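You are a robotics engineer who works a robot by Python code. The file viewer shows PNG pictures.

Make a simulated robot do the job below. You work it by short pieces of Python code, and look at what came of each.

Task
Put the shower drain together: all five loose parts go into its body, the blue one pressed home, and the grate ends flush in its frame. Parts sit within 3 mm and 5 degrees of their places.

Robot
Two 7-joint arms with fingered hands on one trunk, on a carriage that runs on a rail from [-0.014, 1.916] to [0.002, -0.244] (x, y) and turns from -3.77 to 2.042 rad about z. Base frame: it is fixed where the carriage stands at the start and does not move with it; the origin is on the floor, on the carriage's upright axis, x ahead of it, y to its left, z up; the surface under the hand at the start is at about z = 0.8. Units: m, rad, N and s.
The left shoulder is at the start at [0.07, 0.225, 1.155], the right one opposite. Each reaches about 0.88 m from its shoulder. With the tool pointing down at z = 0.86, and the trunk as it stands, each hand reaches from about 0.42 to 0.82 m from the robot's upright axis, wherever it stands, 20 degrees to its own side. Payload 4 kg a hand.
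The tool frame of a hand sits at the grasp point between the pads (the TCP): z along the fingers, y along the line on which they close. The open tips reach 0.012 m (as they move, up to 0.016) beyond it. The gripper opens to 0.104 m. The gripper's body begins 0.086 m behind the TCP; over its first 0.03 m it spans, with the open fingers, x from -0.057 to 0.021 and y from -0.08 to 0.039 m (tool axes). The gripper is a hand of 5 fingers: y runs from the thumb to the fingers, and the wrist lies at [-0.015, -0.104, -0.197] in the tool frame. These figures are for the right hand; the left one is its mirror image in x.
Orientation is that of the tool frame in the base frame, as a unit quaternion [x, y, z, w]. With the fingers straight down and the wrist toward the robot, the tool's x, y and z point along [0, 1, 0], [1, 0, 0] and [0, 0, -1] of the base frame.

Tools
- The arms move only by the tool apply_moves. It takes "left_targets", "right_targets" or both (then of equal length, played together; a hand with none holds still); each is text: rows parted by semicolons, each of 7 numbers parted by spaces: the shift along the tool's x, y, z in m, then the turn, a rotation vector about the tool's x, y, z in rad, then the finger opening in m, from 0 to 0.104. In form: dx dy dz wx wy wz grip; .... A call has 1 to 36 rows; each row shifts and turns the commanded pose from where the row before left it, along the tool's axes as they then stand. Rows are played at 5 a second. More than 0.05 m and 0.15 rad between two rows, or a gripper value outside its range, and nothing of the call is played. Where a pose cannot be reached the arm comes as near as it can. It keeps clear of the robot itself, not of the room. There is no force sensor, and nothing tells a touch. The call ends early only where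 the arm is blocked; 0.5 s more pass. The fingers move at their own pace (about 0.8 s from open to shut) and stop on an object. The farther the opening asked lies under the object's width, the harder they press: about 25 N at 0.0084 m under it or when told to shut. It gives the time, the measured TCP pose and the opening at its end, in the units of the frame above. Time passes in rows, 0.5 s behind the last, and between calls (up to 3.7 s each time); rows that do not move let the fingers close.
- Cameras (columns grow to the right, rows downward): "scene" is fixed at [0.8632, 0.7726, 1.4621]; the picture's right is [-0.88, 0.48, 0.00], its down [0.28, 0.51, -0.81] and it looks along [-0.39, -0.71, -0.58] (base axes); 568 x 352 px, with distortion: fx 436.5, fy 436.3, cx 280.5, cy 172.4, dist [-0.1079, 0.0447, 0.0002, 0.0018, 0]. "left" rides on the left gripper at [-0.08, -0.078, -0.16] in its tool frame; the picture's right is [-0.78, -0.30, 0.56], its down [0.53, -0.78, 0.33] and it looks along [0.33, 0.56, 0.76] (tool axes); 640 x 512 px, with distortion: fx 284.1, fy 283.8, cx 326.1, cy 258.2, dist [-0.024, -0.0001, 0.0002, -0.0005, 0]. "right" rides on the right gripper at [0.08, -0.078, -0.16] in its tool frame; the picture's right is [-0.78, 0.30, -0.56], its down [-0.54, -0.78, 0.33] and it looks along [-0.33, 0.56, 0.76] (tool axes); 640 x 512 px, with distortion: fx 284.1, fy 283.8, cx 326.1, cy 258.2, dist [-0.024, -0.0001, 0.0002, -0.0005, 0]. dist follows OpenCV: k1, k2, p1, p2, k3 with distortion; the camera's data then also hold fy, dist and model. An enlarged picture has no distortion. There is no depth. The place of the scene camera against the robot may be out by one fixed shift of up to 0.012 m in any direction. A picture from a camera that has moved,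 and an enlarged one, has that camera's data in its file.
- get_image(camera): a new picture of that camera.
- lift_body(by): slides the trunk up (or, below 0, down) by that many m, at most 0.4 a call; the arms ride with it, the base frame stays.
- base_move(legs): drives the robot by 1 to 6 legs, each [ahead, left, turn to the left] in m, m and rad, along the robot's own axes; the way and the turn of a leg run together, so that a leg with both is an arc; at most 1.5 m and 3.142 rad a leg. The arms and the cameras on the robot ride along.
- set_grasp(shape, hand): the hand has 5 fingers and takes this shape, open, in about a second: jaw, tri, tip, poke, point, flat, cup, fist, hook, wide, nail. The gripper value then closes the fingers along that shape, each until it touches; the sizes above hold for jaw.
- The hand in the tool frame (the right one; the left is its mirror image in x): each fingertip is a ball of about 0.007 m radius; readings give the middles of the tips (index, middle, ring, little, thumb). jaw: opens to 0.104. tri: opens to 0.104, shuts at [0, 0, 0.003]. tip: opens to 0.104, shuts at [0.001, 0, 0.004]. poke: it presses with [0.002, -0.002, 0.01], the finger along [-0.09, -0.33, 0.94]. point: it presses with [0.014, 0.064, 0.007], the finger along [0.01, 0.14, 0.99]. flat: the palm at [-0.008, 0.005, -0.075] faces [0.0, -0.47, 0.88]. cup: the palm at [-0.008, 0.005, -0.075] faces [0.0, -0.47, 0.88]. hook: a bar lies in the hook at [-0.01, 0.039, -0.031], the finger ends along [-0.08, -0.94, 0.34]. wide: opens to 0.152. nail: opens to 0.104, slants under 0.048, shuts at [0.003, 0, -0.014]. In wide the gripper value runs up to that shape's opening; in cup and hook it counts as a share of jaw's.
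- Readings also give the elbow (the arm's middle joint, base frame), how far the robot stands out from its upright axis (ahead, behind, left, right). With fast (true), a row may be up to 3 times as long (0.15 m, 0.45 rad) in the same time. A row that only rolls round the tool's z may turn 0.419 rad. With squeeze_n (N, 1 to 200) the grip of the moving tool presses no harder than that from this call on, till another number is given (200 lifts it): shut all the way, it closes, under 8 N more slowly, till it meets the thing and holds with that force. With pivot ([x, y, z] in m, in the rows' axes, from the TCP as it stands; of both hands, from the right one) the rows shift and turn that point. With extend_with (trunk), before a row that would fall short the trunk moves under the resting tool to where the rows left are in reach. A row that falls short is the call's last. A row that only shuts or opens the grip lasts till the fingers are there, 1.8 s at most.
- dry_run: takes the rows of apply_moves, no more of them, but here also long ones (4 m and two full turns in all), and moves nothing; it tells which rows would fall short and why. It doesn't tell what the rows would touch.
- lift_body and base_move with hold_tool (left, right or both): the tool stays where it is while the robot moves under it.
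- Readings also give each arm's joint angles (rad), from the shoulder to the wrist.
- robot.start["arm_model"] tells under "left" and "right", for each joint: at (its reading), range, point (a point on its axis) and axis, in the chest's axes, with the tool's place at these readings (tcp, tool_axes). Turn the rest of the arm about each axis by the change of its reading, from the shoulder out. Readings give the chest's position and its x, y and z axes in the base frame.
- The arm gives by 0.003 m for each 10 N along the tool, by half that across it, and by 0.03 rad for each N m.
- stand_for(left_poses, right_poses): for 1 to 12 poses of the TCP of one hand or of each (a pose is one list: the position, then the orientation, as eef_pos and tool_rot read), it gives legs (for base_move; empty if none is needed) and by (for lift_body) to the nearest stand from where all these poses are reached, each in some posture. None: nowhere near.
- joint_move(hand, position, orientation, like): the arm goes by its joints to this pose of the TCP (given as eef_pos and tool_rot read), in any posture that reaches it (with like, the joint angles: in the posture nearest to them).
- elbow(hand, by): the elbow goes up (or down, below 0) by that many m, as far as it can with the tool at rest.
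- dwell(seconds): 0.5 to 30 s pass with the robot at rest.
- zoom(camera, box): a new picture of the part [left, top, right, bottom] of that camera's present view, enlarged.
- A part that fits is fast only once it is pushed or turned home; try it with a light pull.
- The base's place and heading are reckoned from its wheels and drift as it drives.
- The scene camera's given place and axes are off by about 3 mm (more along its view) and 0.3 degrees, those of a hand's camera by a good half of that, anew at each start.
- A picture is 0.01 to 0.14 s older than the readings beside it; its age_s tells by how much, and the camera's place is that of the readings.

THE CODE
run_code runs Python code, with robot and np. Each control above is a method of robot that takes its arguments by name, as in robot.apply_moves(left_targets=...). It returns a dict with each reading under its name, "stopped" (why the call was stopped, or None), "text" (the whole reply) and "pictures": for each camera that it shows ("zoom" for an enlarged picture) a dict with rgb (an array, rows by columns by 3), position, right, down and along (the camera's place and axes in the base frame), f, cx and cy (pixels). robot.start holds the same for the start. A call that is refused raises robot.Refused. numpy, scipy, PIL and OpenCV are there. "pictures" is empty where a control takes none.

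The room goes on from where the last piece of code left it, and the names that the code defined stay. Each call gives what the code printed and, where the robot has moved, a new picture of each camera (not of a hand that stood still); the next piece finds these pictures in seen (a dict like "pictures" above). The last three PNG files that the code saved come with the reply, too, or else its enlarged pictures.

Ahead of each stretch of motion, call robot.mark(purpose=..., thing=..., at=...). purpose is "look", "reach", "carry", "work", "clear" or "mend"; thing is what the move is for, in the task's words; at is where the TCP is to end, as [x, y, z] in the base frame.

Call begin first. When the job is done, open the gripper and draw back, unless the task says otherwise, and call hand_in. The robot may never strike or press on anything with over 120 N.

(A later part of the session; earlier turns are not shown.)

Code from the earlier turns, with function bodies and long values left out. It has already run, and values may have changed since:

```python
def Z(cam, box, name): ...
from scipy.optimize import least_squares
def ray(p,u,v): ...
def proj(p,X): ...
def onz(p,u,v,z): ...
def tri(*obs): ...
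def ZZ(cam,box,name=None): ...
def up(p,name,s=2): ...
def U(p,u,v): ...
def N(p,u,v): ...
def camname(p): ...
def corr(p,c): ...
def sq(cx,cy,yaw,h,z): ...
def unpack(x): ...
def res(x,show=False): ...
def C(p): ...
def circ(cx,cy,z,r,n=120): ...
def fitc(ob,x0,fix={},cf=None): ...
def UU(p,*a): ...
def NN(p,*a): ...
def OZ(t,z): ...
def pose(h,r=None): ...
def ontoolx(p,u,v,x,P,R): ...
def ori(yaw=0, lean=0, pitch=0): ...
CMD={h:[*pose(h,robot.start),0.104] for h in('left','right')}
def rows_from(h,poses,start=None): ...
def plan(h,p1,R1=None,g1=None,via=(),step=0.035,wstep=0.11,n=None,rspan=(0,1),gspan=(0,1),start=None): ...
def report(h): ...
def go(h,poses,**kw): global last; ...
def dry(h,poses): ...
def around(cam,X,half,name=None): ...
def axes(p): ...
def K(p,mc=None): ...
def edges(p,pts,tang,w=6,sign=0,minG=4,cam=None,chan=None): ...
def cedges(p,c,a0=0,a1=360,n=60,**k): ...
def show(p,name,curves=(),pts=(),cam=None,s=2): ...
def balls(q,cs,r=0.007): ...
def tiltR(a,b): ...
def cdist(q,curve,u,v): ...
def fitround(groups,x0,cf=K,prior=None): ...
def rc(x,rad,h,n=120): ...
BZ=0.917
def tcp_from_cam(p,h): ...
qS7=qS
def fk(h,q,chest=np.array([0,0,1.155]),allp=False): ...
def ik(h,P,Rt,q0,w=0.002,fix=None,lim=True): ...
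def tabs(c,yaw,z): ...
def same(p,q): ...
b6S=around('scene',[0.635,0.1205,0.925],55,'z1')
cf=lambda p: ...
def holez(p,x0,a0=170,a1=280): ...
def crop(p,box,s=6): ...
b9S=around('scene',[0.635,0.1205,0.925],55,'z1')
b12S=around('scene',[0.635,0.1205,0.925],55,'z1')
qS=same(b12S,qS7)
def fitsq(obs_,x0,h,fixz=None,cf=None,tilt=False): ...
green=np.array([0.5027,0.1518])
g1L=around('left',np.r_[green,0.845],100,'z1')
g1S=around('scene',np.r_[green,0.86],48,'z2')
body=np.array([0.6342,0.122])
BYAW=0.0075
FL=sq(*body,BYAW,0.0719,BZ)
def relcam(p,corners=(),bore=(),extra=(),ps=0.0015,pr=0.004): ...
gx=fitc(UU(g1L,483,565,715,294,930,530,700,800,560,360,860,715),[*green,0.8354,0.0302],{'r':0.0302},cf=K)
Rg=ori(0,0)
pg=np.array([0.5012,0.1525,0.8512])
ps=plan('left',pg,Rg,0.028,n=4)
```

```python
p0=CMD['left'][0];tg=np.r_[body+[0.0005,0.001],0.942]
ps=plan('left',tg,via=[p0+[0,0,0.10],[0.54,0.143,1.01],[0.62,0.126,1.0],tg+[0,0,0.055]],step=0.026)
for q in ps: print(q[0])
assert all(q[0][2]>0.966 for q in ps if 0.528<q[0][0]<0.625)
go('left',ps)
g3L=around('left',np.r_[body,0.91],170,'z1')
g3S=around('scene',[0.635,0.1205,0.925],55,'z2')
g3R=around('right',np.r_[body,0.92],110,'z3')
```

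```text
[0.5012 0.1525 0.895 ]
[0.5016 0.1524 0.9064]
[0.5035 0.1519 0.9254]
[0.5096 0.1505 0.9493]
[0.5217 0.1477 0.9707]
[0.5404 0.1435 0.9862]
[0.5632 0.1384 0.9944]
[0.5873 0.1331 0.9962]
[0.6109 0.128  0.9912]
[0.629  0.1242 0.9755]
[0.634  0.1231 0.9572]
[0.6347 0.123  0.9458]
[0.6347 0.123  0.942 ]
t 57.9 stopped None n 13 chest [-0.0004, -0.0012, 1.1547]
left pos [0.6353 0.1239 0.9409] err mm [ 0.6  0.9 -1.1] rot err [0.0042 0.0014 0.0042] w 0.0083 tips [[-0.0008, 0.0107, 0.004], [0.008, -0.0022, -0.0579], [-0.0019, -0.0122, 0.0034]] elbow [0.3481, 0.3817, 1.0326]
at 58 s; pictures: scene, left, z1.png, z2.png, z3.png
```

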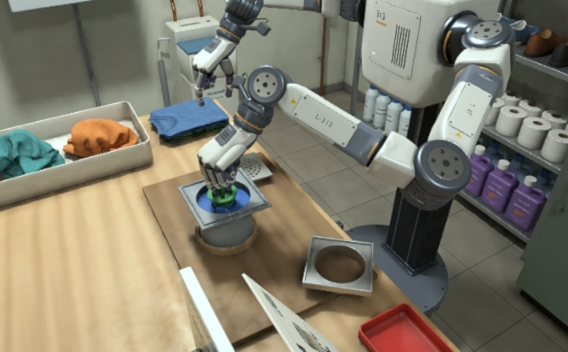

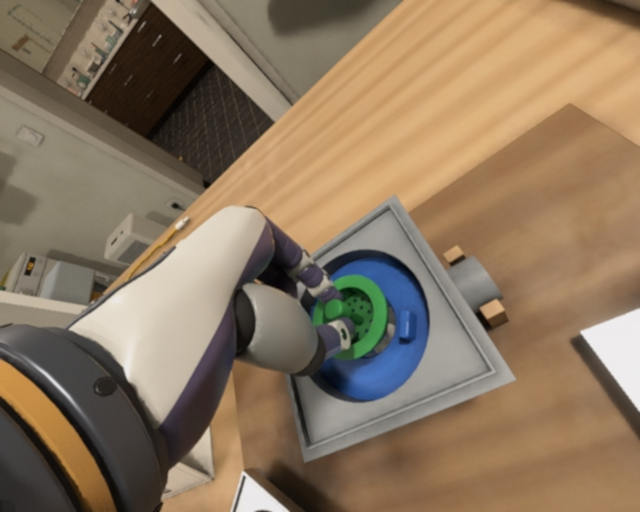

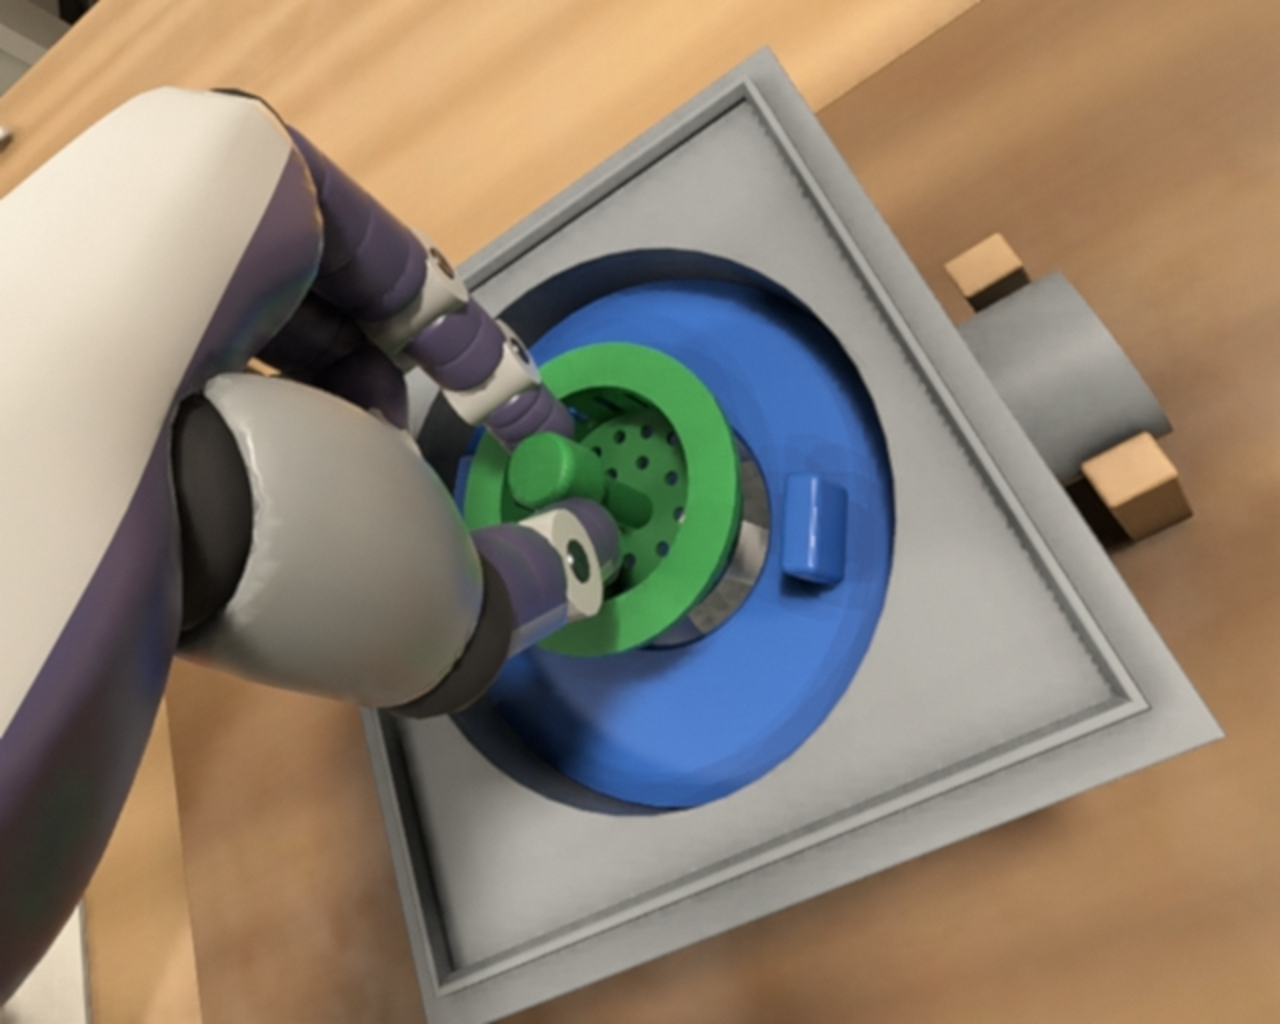

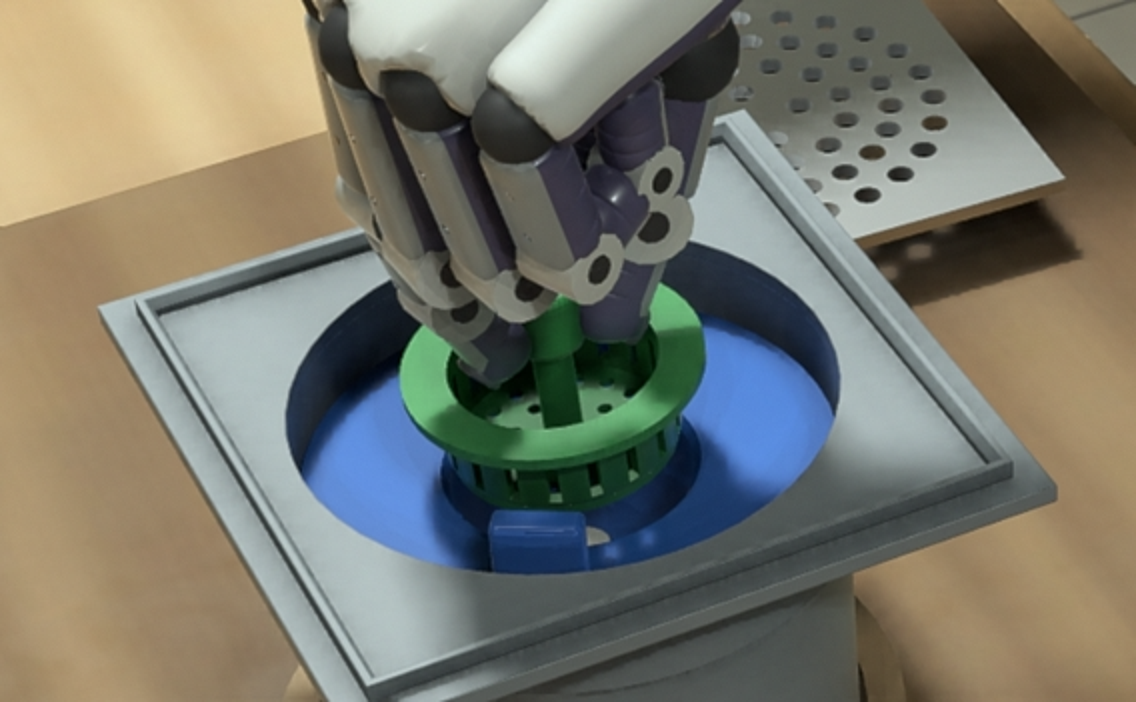

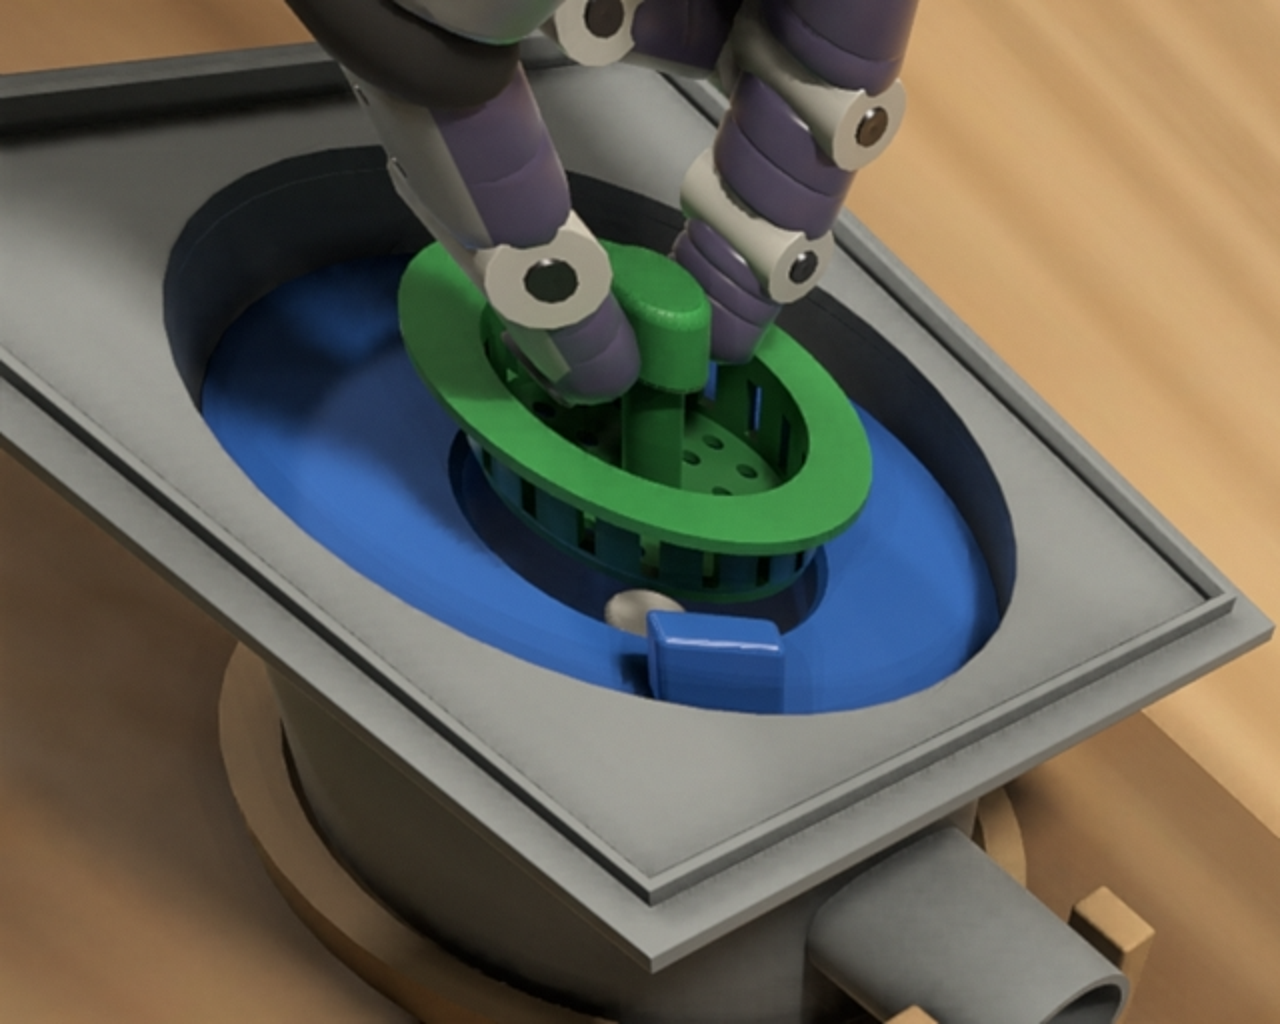

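```python
qS=same(g3S,qS7)
qL=relcam(g3L,[(0,U(g3L,767,45)),(1,U(g3L,1224,735))],UU(g3L,660,248,895,510,640,815,520,775,810,310,825,720))
qR=relcam(g3R,[(1,U(g3R,653,961)),(0,U(g3R,1274,625))],UU(g3R,163,300,350,146,1016,560,790,715,400,598))
cams={id(g3S):qS,id(g3L):qL,id(g3R):qR};cf=lambda p:cams[id(p)]
g=[(0.0302,0,UU(g3L,610,342,737,485,585,656,463,520,700,385,690,605)+UU(g3S,399,378,705,345,535,460,650,424)+UU(g3R,398,300,872,465,760,543,550,474)),
   (0.0209,0,UU(g3L,610,386,688,480)+UU(g3S,446,372,658,348,545,428)+UU(g3R,484,330,808,445,730,496))]
xg=fitround(g,[*body,0.926,0,0],cf)
print('bottom centre',xg[:3]+tiltR(xg[3],xg[4])@[0,0,-0.021])
```

```text
cam corr [ 0.0015 -0.0022 -0.0014  0.0035  0.0046  0.0024] res 1.34
cam corr [ 0.0012  0.0012  0.0003 -0.0037  0.0011 -0.0022] res 0.81
fit [0.6361 0.1219 0.926 ] tilt deg [1.56 4.35] rms px 0.73
bottom centre [0.6345 0.1224 0.905 ]
at 58 s; pictures: none, as the robot has not moved
```

```python
D=tiltR(xg[3],xg[4]).T;Rg2=D@Rg;off=D@(xg[:3]-CMD['left'][0]);tg=np.r_[body,0.9013]-off;print(off,tg)
go('left',plan('left',tg,Rg2,via=[np.r_[tg[:2],0.937]],n=6,rspan=(0,0.5)))
g4S=around('scene',[0.635,0.1205,0.925],55,'z1')
g4R=around('right',np.r_[body,0.92],110,'z2')
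```

```text
[ 0.0026 -0.0016 -0.0158] [0.6316 0.1236 0.9171]
t 59.6 stopped None n 6 chest [-0.0007, -0.0013, 1.1541]
left pos [0.6337 0.1246 0.9154] err mm [ 2.1  1.  -1.7] rot err [ 0.0002 -0.0047  0.0043] w 0.0084 tips [[-0.0008, 0.0107, 0.004], [0.008, -0.0022, -0.0579], [-0.0019, -0.0122, 0.0034]] elbow [0.3314, 0.3937, 1.0187]
at 60 s; pictures: scene, left, z1.png, z2.png
```

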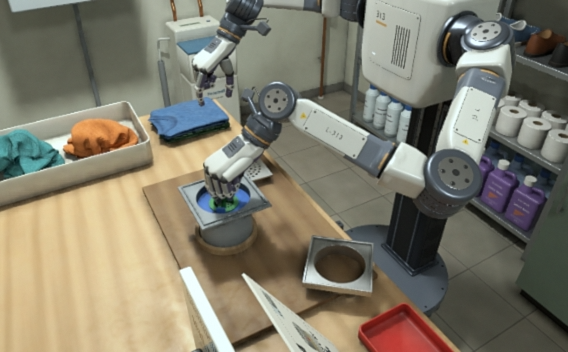

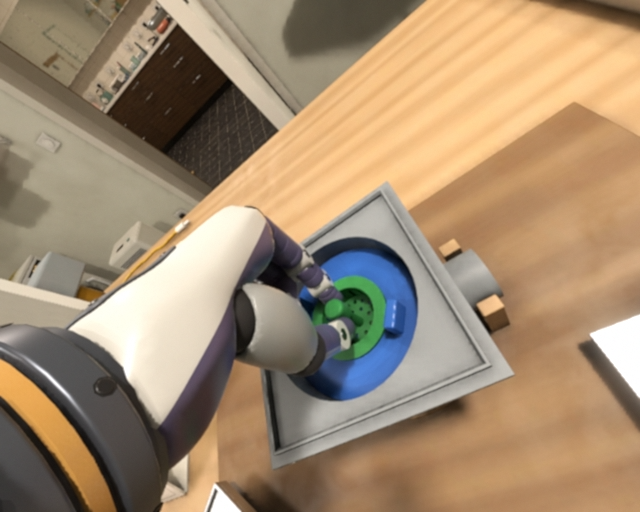

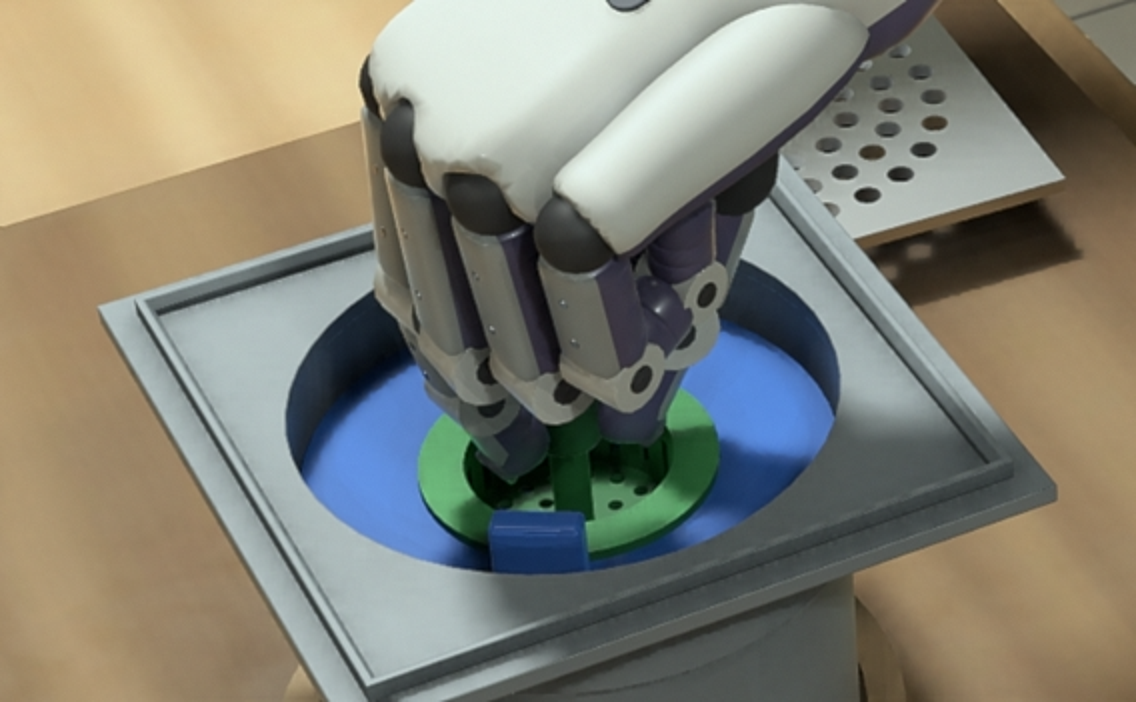

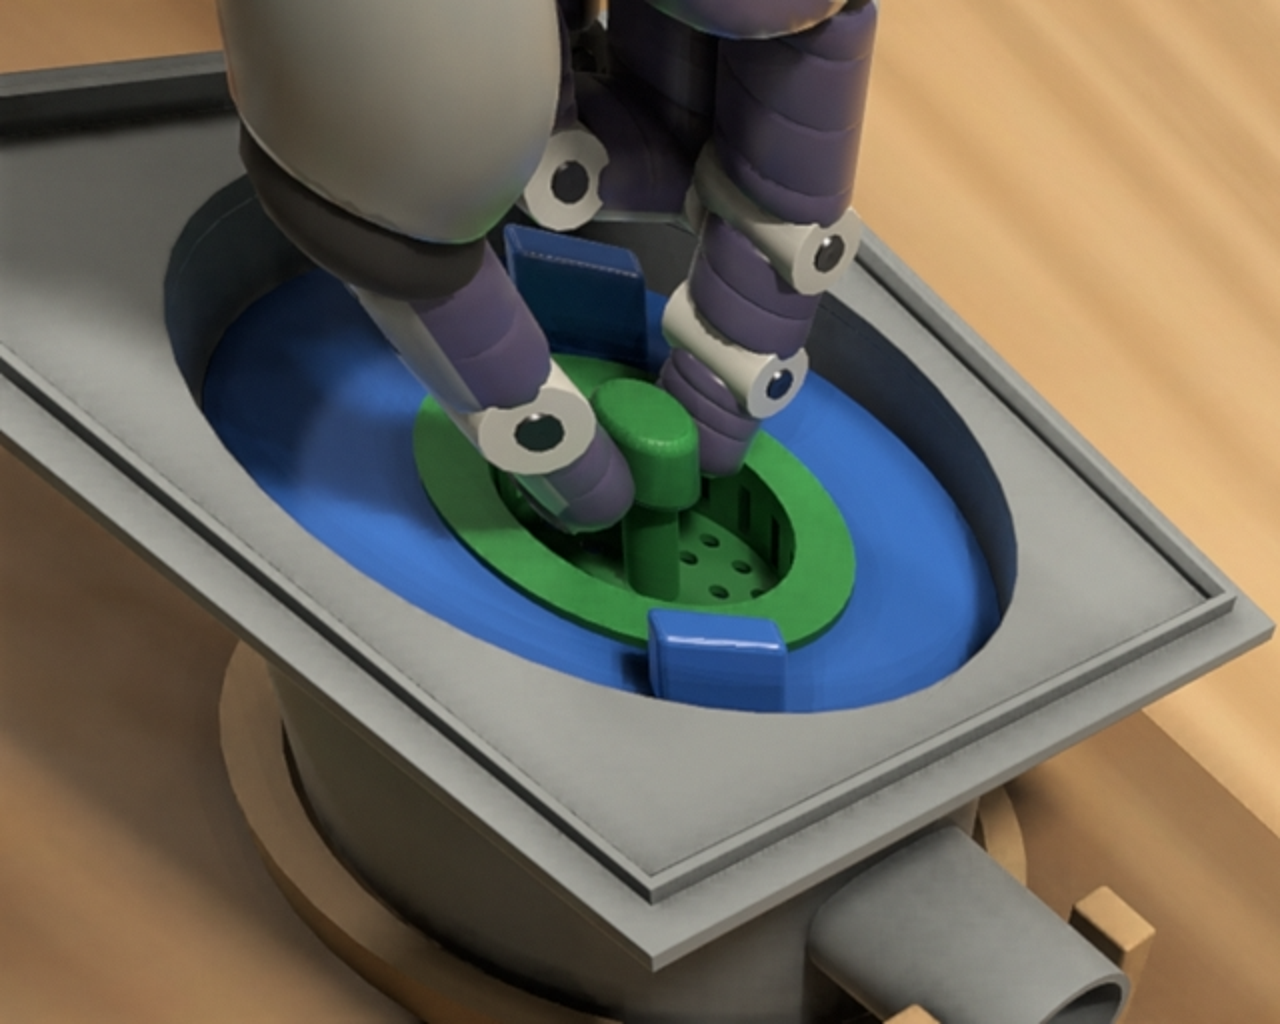

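```python
frame=np.array([0.4884,0.3274]);FYAW=np.degrees(0.8845)-90;Rf=ori(FYAW,0)
pf=np.r_[frame,0]-0.004*Rf[:,0];pf[2]=0.92
p,Rk,g=CMD['left']
ps=[(p,Rk,0.028),(p,Rk,0.028)]
ps+=plan('left',pf,Rf,0.104,via=[p+[0,0,0.08],p+[-0.02,0.03,0.11],pf+[0.02,-0.03,0.09]],start=ps[-1],rspan=(0.2,0.95),gspan=(0.25,0.9),step=0.032)
for q in ps: print(q[0],round(q[2],3))
dry('left',ps+[(np.r_[pf[:2],0.835],Rf,0.104),(np.r_[pf[:2],0.96],Rf,0.104),(np.r_[body,0.97],ori(0.4),0.104),(np.r_[body,0.92],ori(0.4),0.104)])
```

```text
[0.6316 0.1236 0.9171] 0.028
[0.6316 0.1236 0.9171] 0.028
[0.6316 0.1236 0.9216] 0.028
[0.6311 0.1243 0.935 ] 0.028
[0.6285 0.1281 0.9567] 0.028
[0.6185 0.142  0.9824] 0.028
[0.6024 0.1643 0.9968] 0.035
[0.5842 0.1891 1.0017] 0.046
[0.5658 0.2143 1.0006] 0.057
[0.5476 0.239  0.995 ] 0.068
[0.53   0.263  0.9854] 0.079
[0.5135 0.2856 0.9716] 0.09
[0.4989 0.3057 0.9527] 0.101
[0.4906 0.3174 0.9357] 0.104
[0.4869 0.3228 0.9241] 0.104
[0.4859 0.3243 0.92  ] 0.104
every row is in reach
left fingertips at the last pose, as now bent (base frame): [[0.646, 0.122, 0.915], [0.633, 0.131, 0.977], [0.631, 0.148, 0.985], [0.629, 0.16, 0.989], [0.623, 0.122, 0.916]]
at 60 s; pictures: scene
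```

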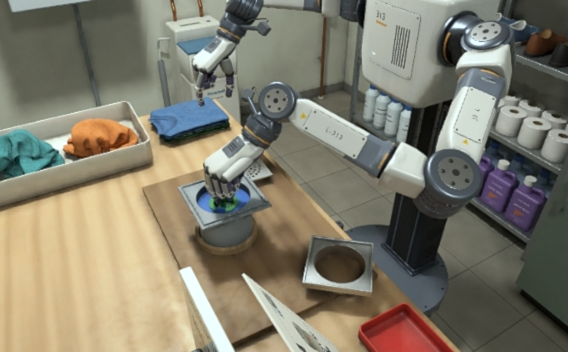

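```python
robot.mark(purpose='clear',thing='green strainer',at=[0.486,0.324,0.92])
go('left',ps)
robot.mark(purpose='reach',thing='frame',at=[0.486,0.324,0.836])
last=robot.set_grasp(shape='wide',hand='left');CMD['left'][2]=0.152
print(last['left_gripper_width'],last['left_fingertips'],last['left_joint angles'])
g5S=around('scene',[0.635,0.1205,0.925],55,'z1')
f1L=around('left',np.r_[frame,0.84],170,'z2')
```

```text
t 64.0 stopped None n 16 chest [-0.0001, 0.0001, 1.1548]
left pos [0.4877 0.3248 0.9194] err mm [ 1.8  0.5 -0.6] rot err [ 0.0062 -0.0037  0.007 ] w 0.093 tips [[0.0002, 0.0544, 0.004], [0.009, -0.0043, -0.0475], [-0.0004, -0.0592, 0.0008]] elbow [0.1349, 0.5592, 1.1045]
0.1512 [[-0.0064, 0.0818, -0.0136], [0.0111, 0.0775, -0.0097], [0.0299, 0.073, -0.0114], [0.0456, 0.0671, -0.0268], [0.0002, -0.0833, -0.0144]] [0.719, 1.37, -0.742, 2.007, 1.504, -0.983, -0.138]
at 65 s; pictures: scene, left, z1.png, z2.png
```

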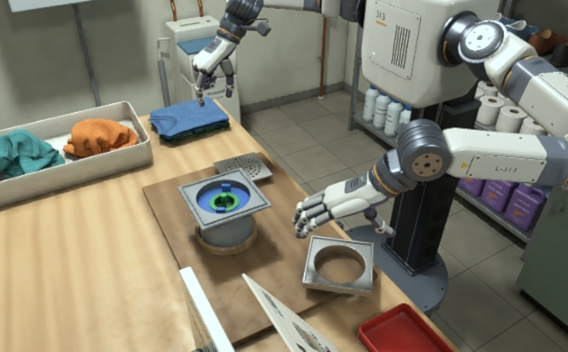

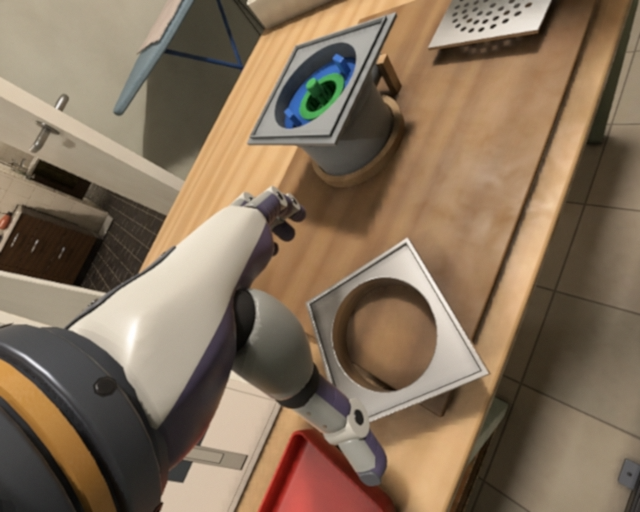

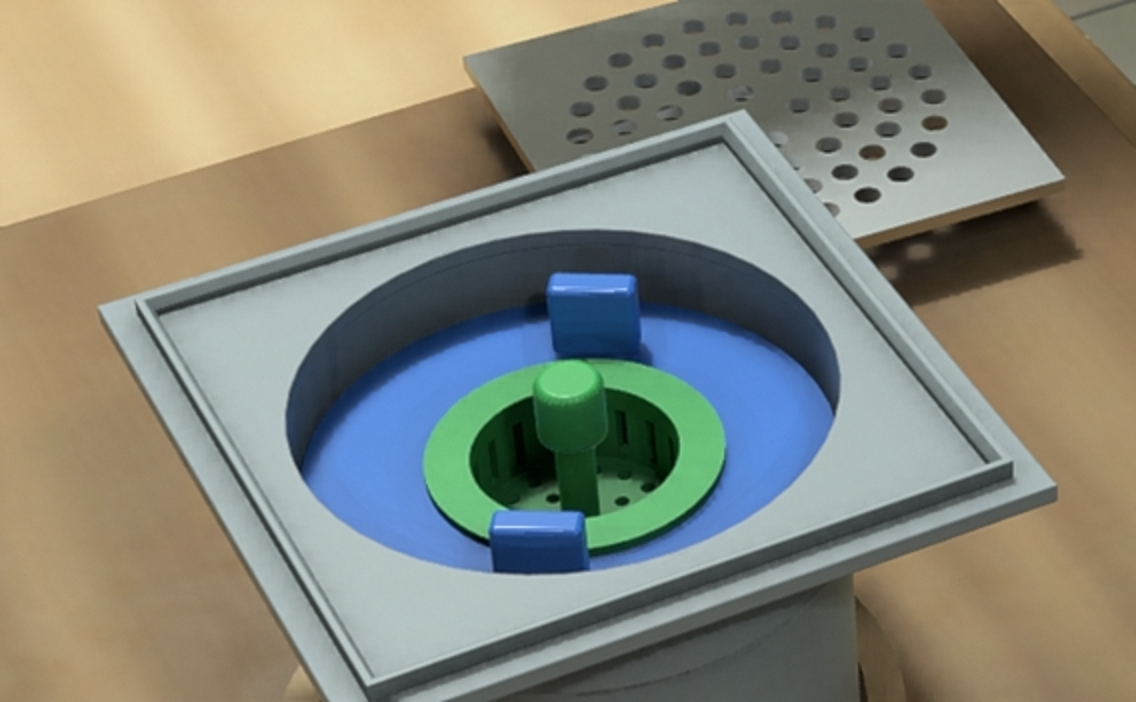

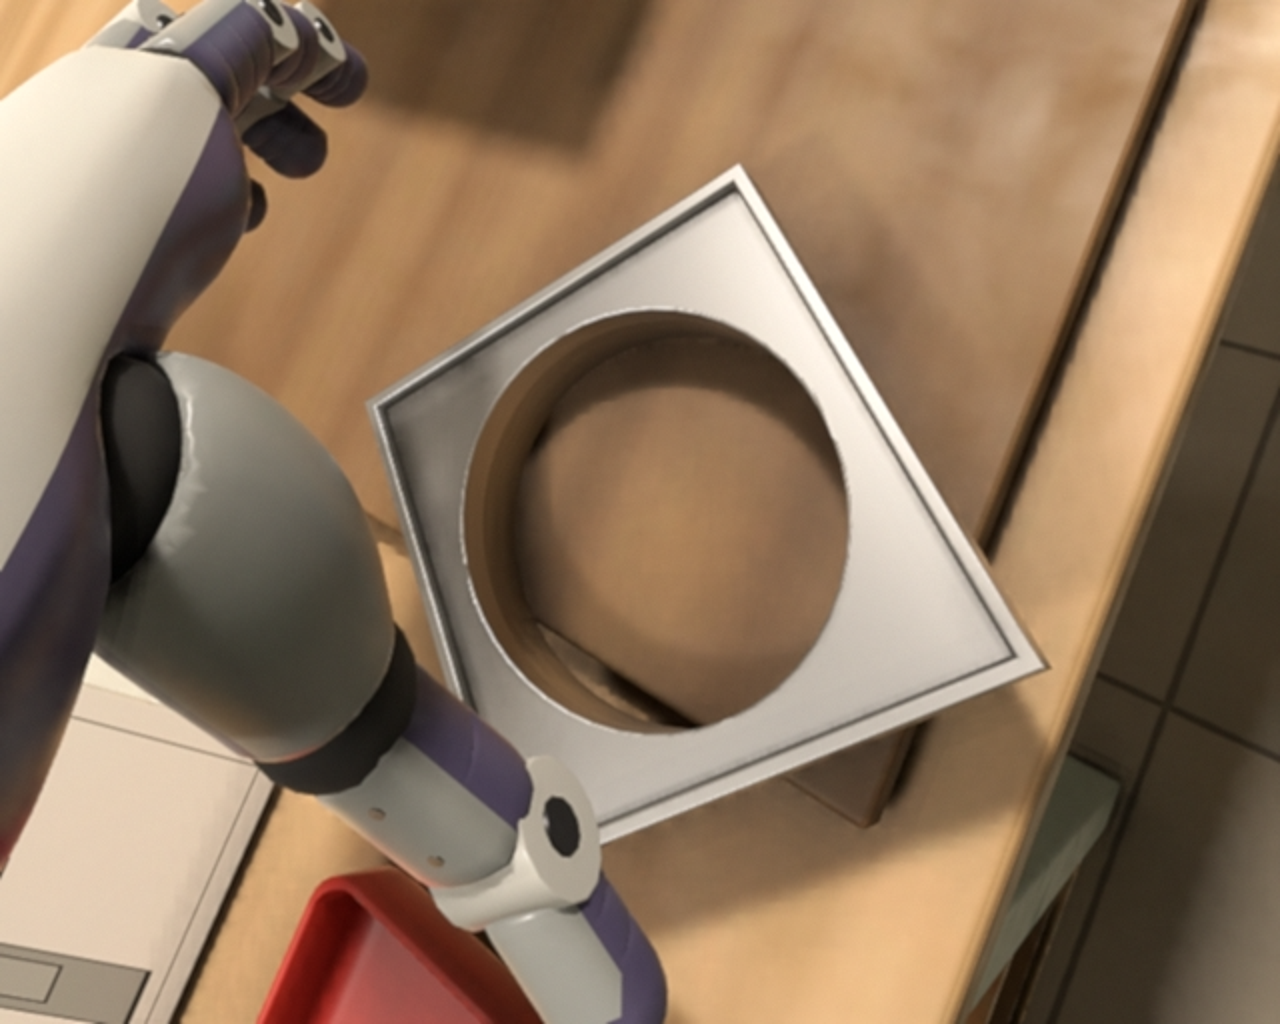

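```python
qS=same(g5S,qS7)
print('green',fitround([(0.0302,0,UU(g5S,424,462,725,440,480,385,660,372,660,525,455,518)),(0.0209,0,UU(g5S,470,460,679,440))],[*body,0.901,0,0],lambda p:qS,prior=lambda x:[(x[2]-0.9013)/0.0005]))
x=fitsq([(1,0,0,U(f1L,739,164)),(2,0,0,U(f1L,1046,667)),(0,0,0,U(f1L,366,403))],[*frame,0.8845,0.846],0.0619,None,K)
print(tcp_from_cam(f1L,'left'))
pf=np.r_[frame,0]-0.004*Rf[:,0]+[-0.001,0,0];pf[2]=0.853
go('left',plan('left',pf,Rf,0.136,step=0.02))
print(last['left_fingertips'])
f2L=around('left',np.r_[frame,0.84],200,'z1')
f2S=around('scene',np.r_[frame,0.85],65,'z2')
```

```text
fit [0.6329 0.1211 0.9013] tilt deg [ 0.8  -1.25] rms px 0.36
green [ 0.6329  0.1211  0.9013  0.014  -0.0219]
sq [0.4873 0.3275 0.8845 0.8468] yaw deg 50.68 tilt [] rms 0.11
[0.4869 0.3227 0.9188]
t 66.5 stopped None n 5 chest [-0.0, 0.0, 1.1548]
left pos [0.4862 0.323  0.8523] err mm [ 1.3 -1.3 -0.7] rot err [ 0.0062 -0.0037  0.007 ] w 0.1402 tips [[-0.0061, 0.0752, -0.0076], [0.0105, 0.0762, -0.0082], [0.0004, -0.0767, -0.0089]] elbow [0.133, 0.5533, 1.0821]
[[-0.0061, 0.0752, -0.0076], [0.0105, 0.0762, -0.0082], [0.0269, 0.0755, -0.0095], [0.0441, 0.0698, -0.0293], [0.0004, -0.0767, -0.0089]]
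at 66 s; pictures: scene, left, z1.png, z2.png
```

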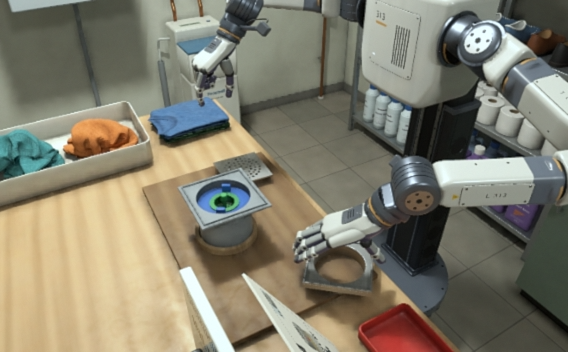

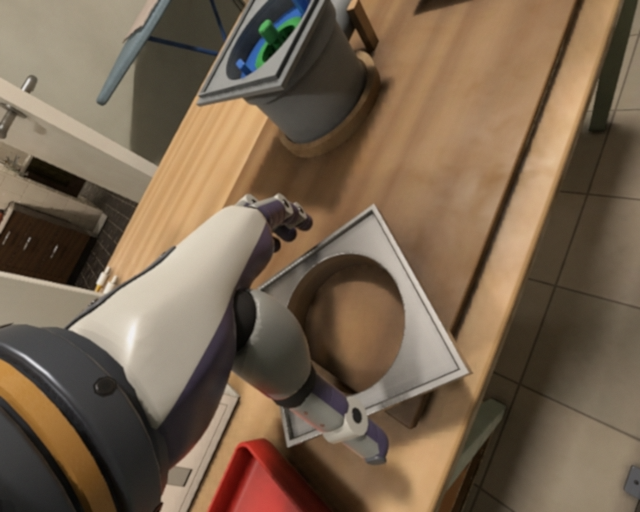

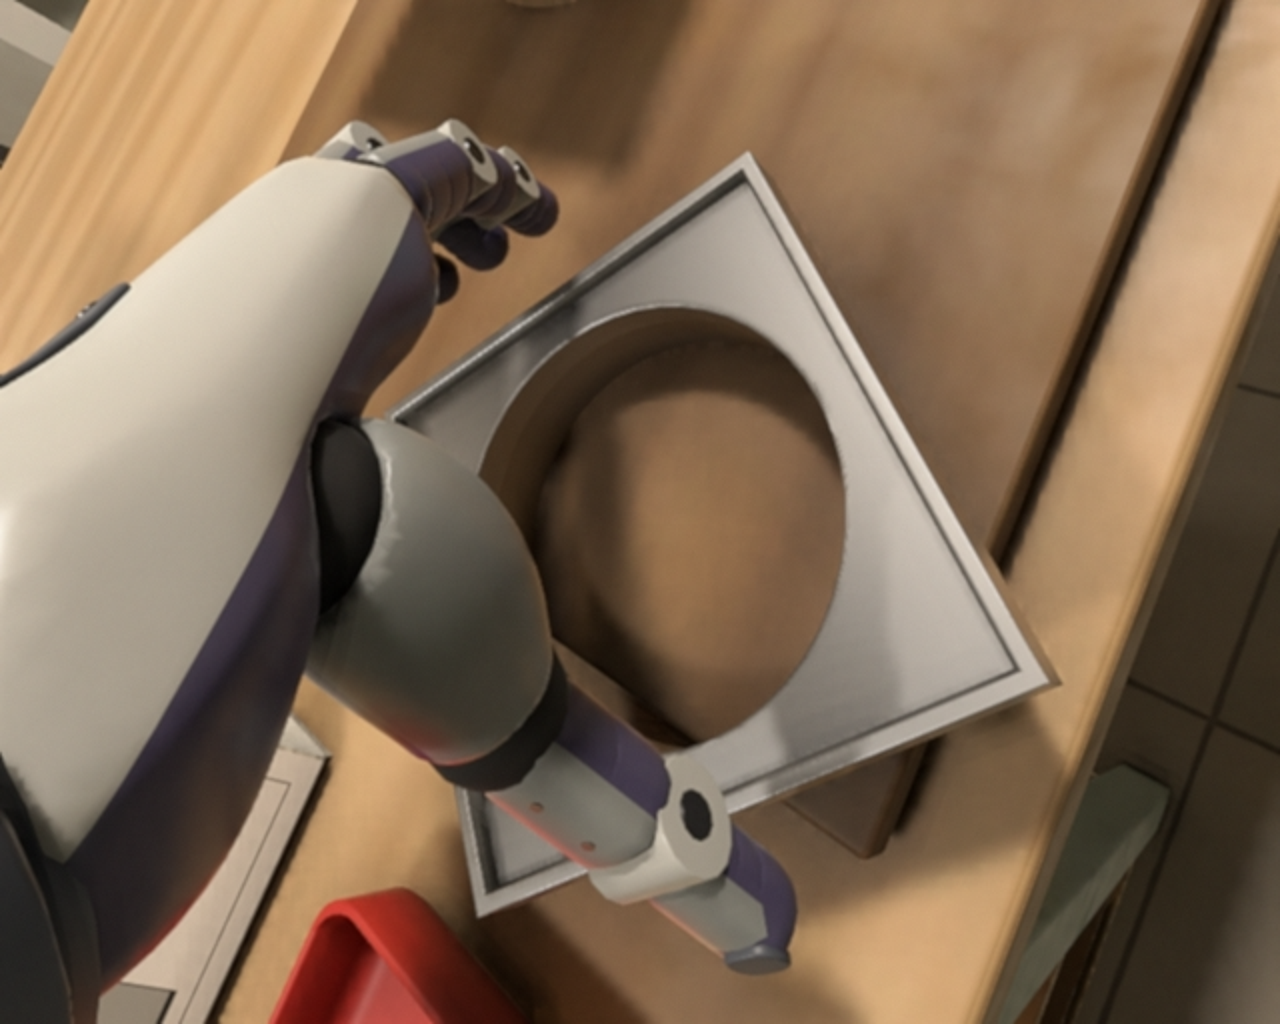

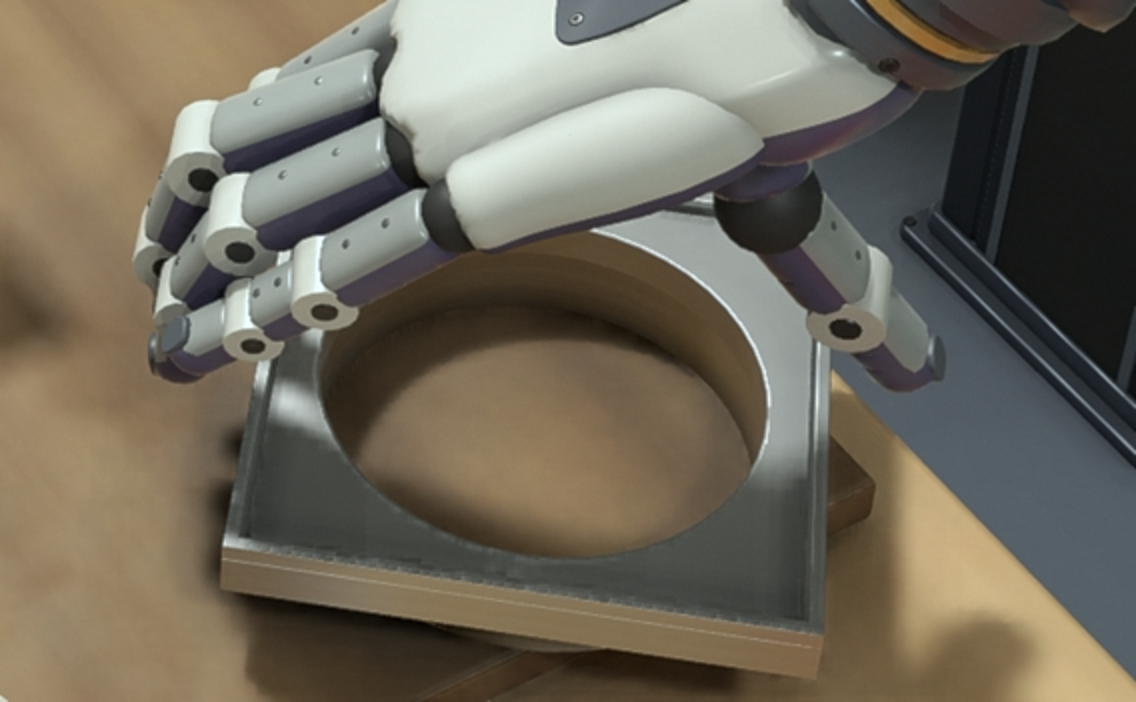

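```python
x=fitsq([(1,0,0,U(f2L,749,151)),(2,0,0,U(f2L,1051,683)),(3,0,0,U(f2L,477,917))],[*frame,0.8845,0.846],0.0619,None,K)
print(tcp_from_cam(f2L,'left'))
pf2=pf+[0,0.0005,0];pf2[2]=0.8403
ps=plan('left',pf2,Rf,0.132,n=3);ps.append((pf2,Rf,0.0))
go('left',ps,squeeze_n=18);print(last['left_fingertips'])
f3S=around('scene',np.r_[frame,0.85],65,'z1')
f3L=around('left',np.r_[frame,0.84],200,'z2')
```

```text
sq [0.4876 0.3291 0.8804 0.8479] yaw deg 50.44 tilt [] rms 0.29
[0.486  0.323  0.8524]
t 69.0 stopped None n 4 chest [-0.0002, -0.0001, 1.1548]
left pos [0.4853 0.3258 0.8391] err mm [ 0.4  1.  -1.2] rot err [ 0.0053 -0.0019  0.0043] w 0.1199 tips [[-0.006, 0.0663, -0.0014], [0.0119, 0.0666, -0.0003], [-0.0003, -0.0681, -0.003]] elbow [0.134, 0.5517, 1.0821]
[[-0.006, 0.0663, -0.0014], [0.0119, 0.0666, -0.0003], [0.0277, 0.0655, -0.0028], [0.0433, 0.0595, -0.0209], [-0.0003, -0.0681, -0.003]]
at 69 s; pictures: scene, left, z1.png, z2.png
```

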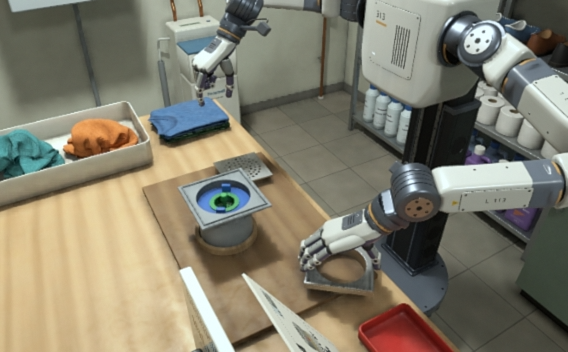

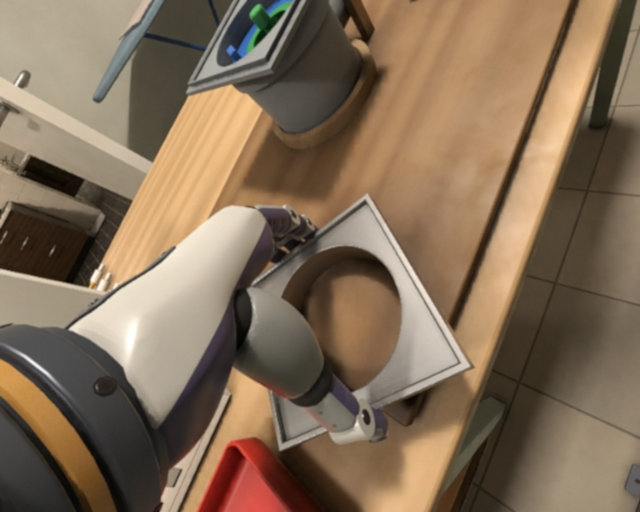

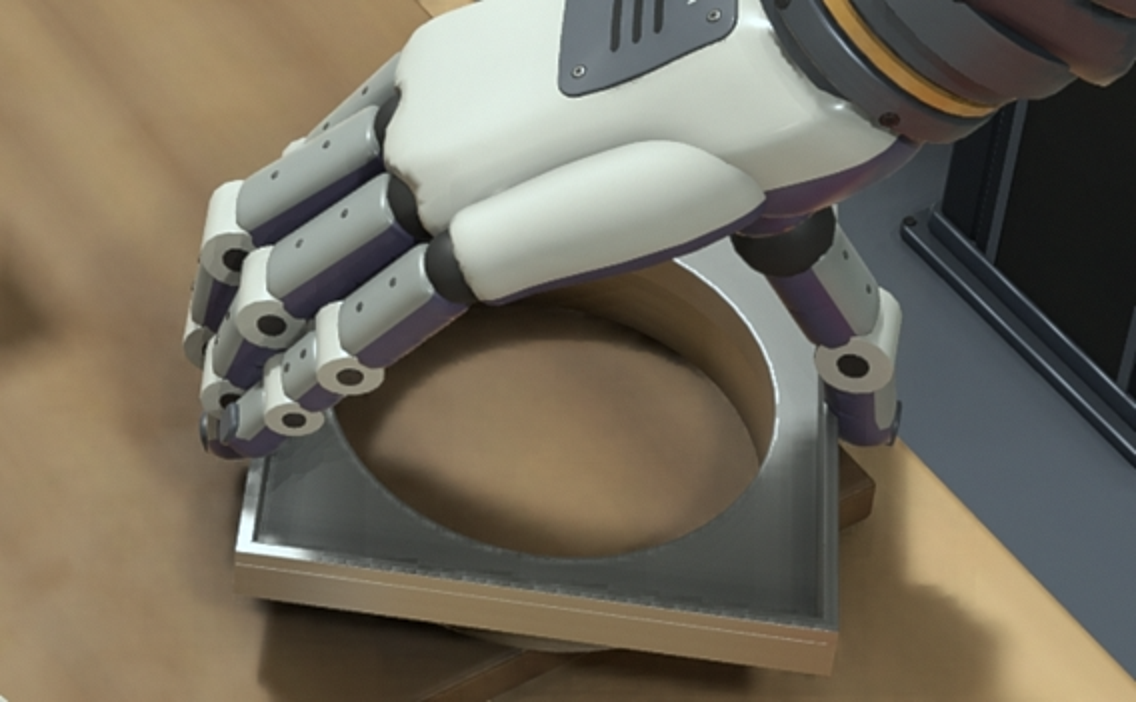

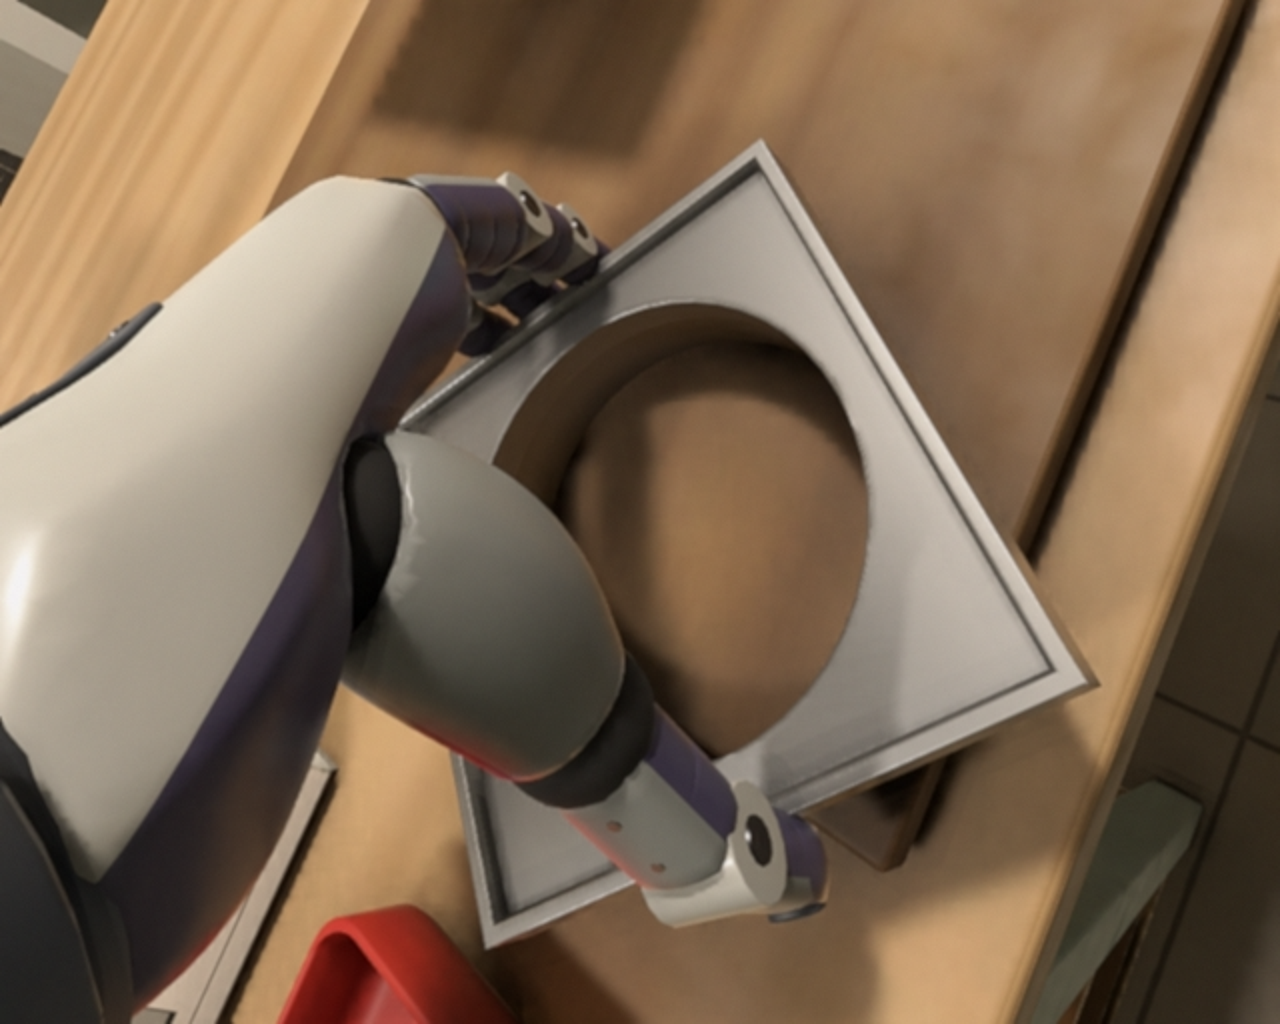

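```python
robot.mark(purpose='carry',thing='frame',at=[0.634,0.118,0.925])
go('left',plan('left',pf2+[0,0,0.045],n=4));print(last['left_fingertips'])
f4S=around('scene',np.r_[frame,0.885],65,'z1')
f4L=around('left',np.r_[frame,0.885],200,'z2')
```

```text
t 70.3 stopped None n 4 chest [0.0001, 0.0001, 1.1548]
left pos [0.4851 0.3245 0.8869] err mm [ 0.2 -0.3  1.6] rot err [ 0.0053 -0.0019  0.0088] w 0.0899 tips [[-0.0056, 0.0447, 0.0054], [0.0109, 0.0492, 0.0055], [0.0008, -0.0405, 0.005]] elbow [0.1291, 0.5557, 1.0943]
[[-0.0056, 0.0447, 0.0054], [0.0109, 0.0492, 0.0055], [0.0283, 0.0525, 0.0014], [0.0432, 0.053, -0.0166], [0.0008, -0.0405, 0.005]]
at 71 s; pictures: scene, left, z1.png, z2.png
```

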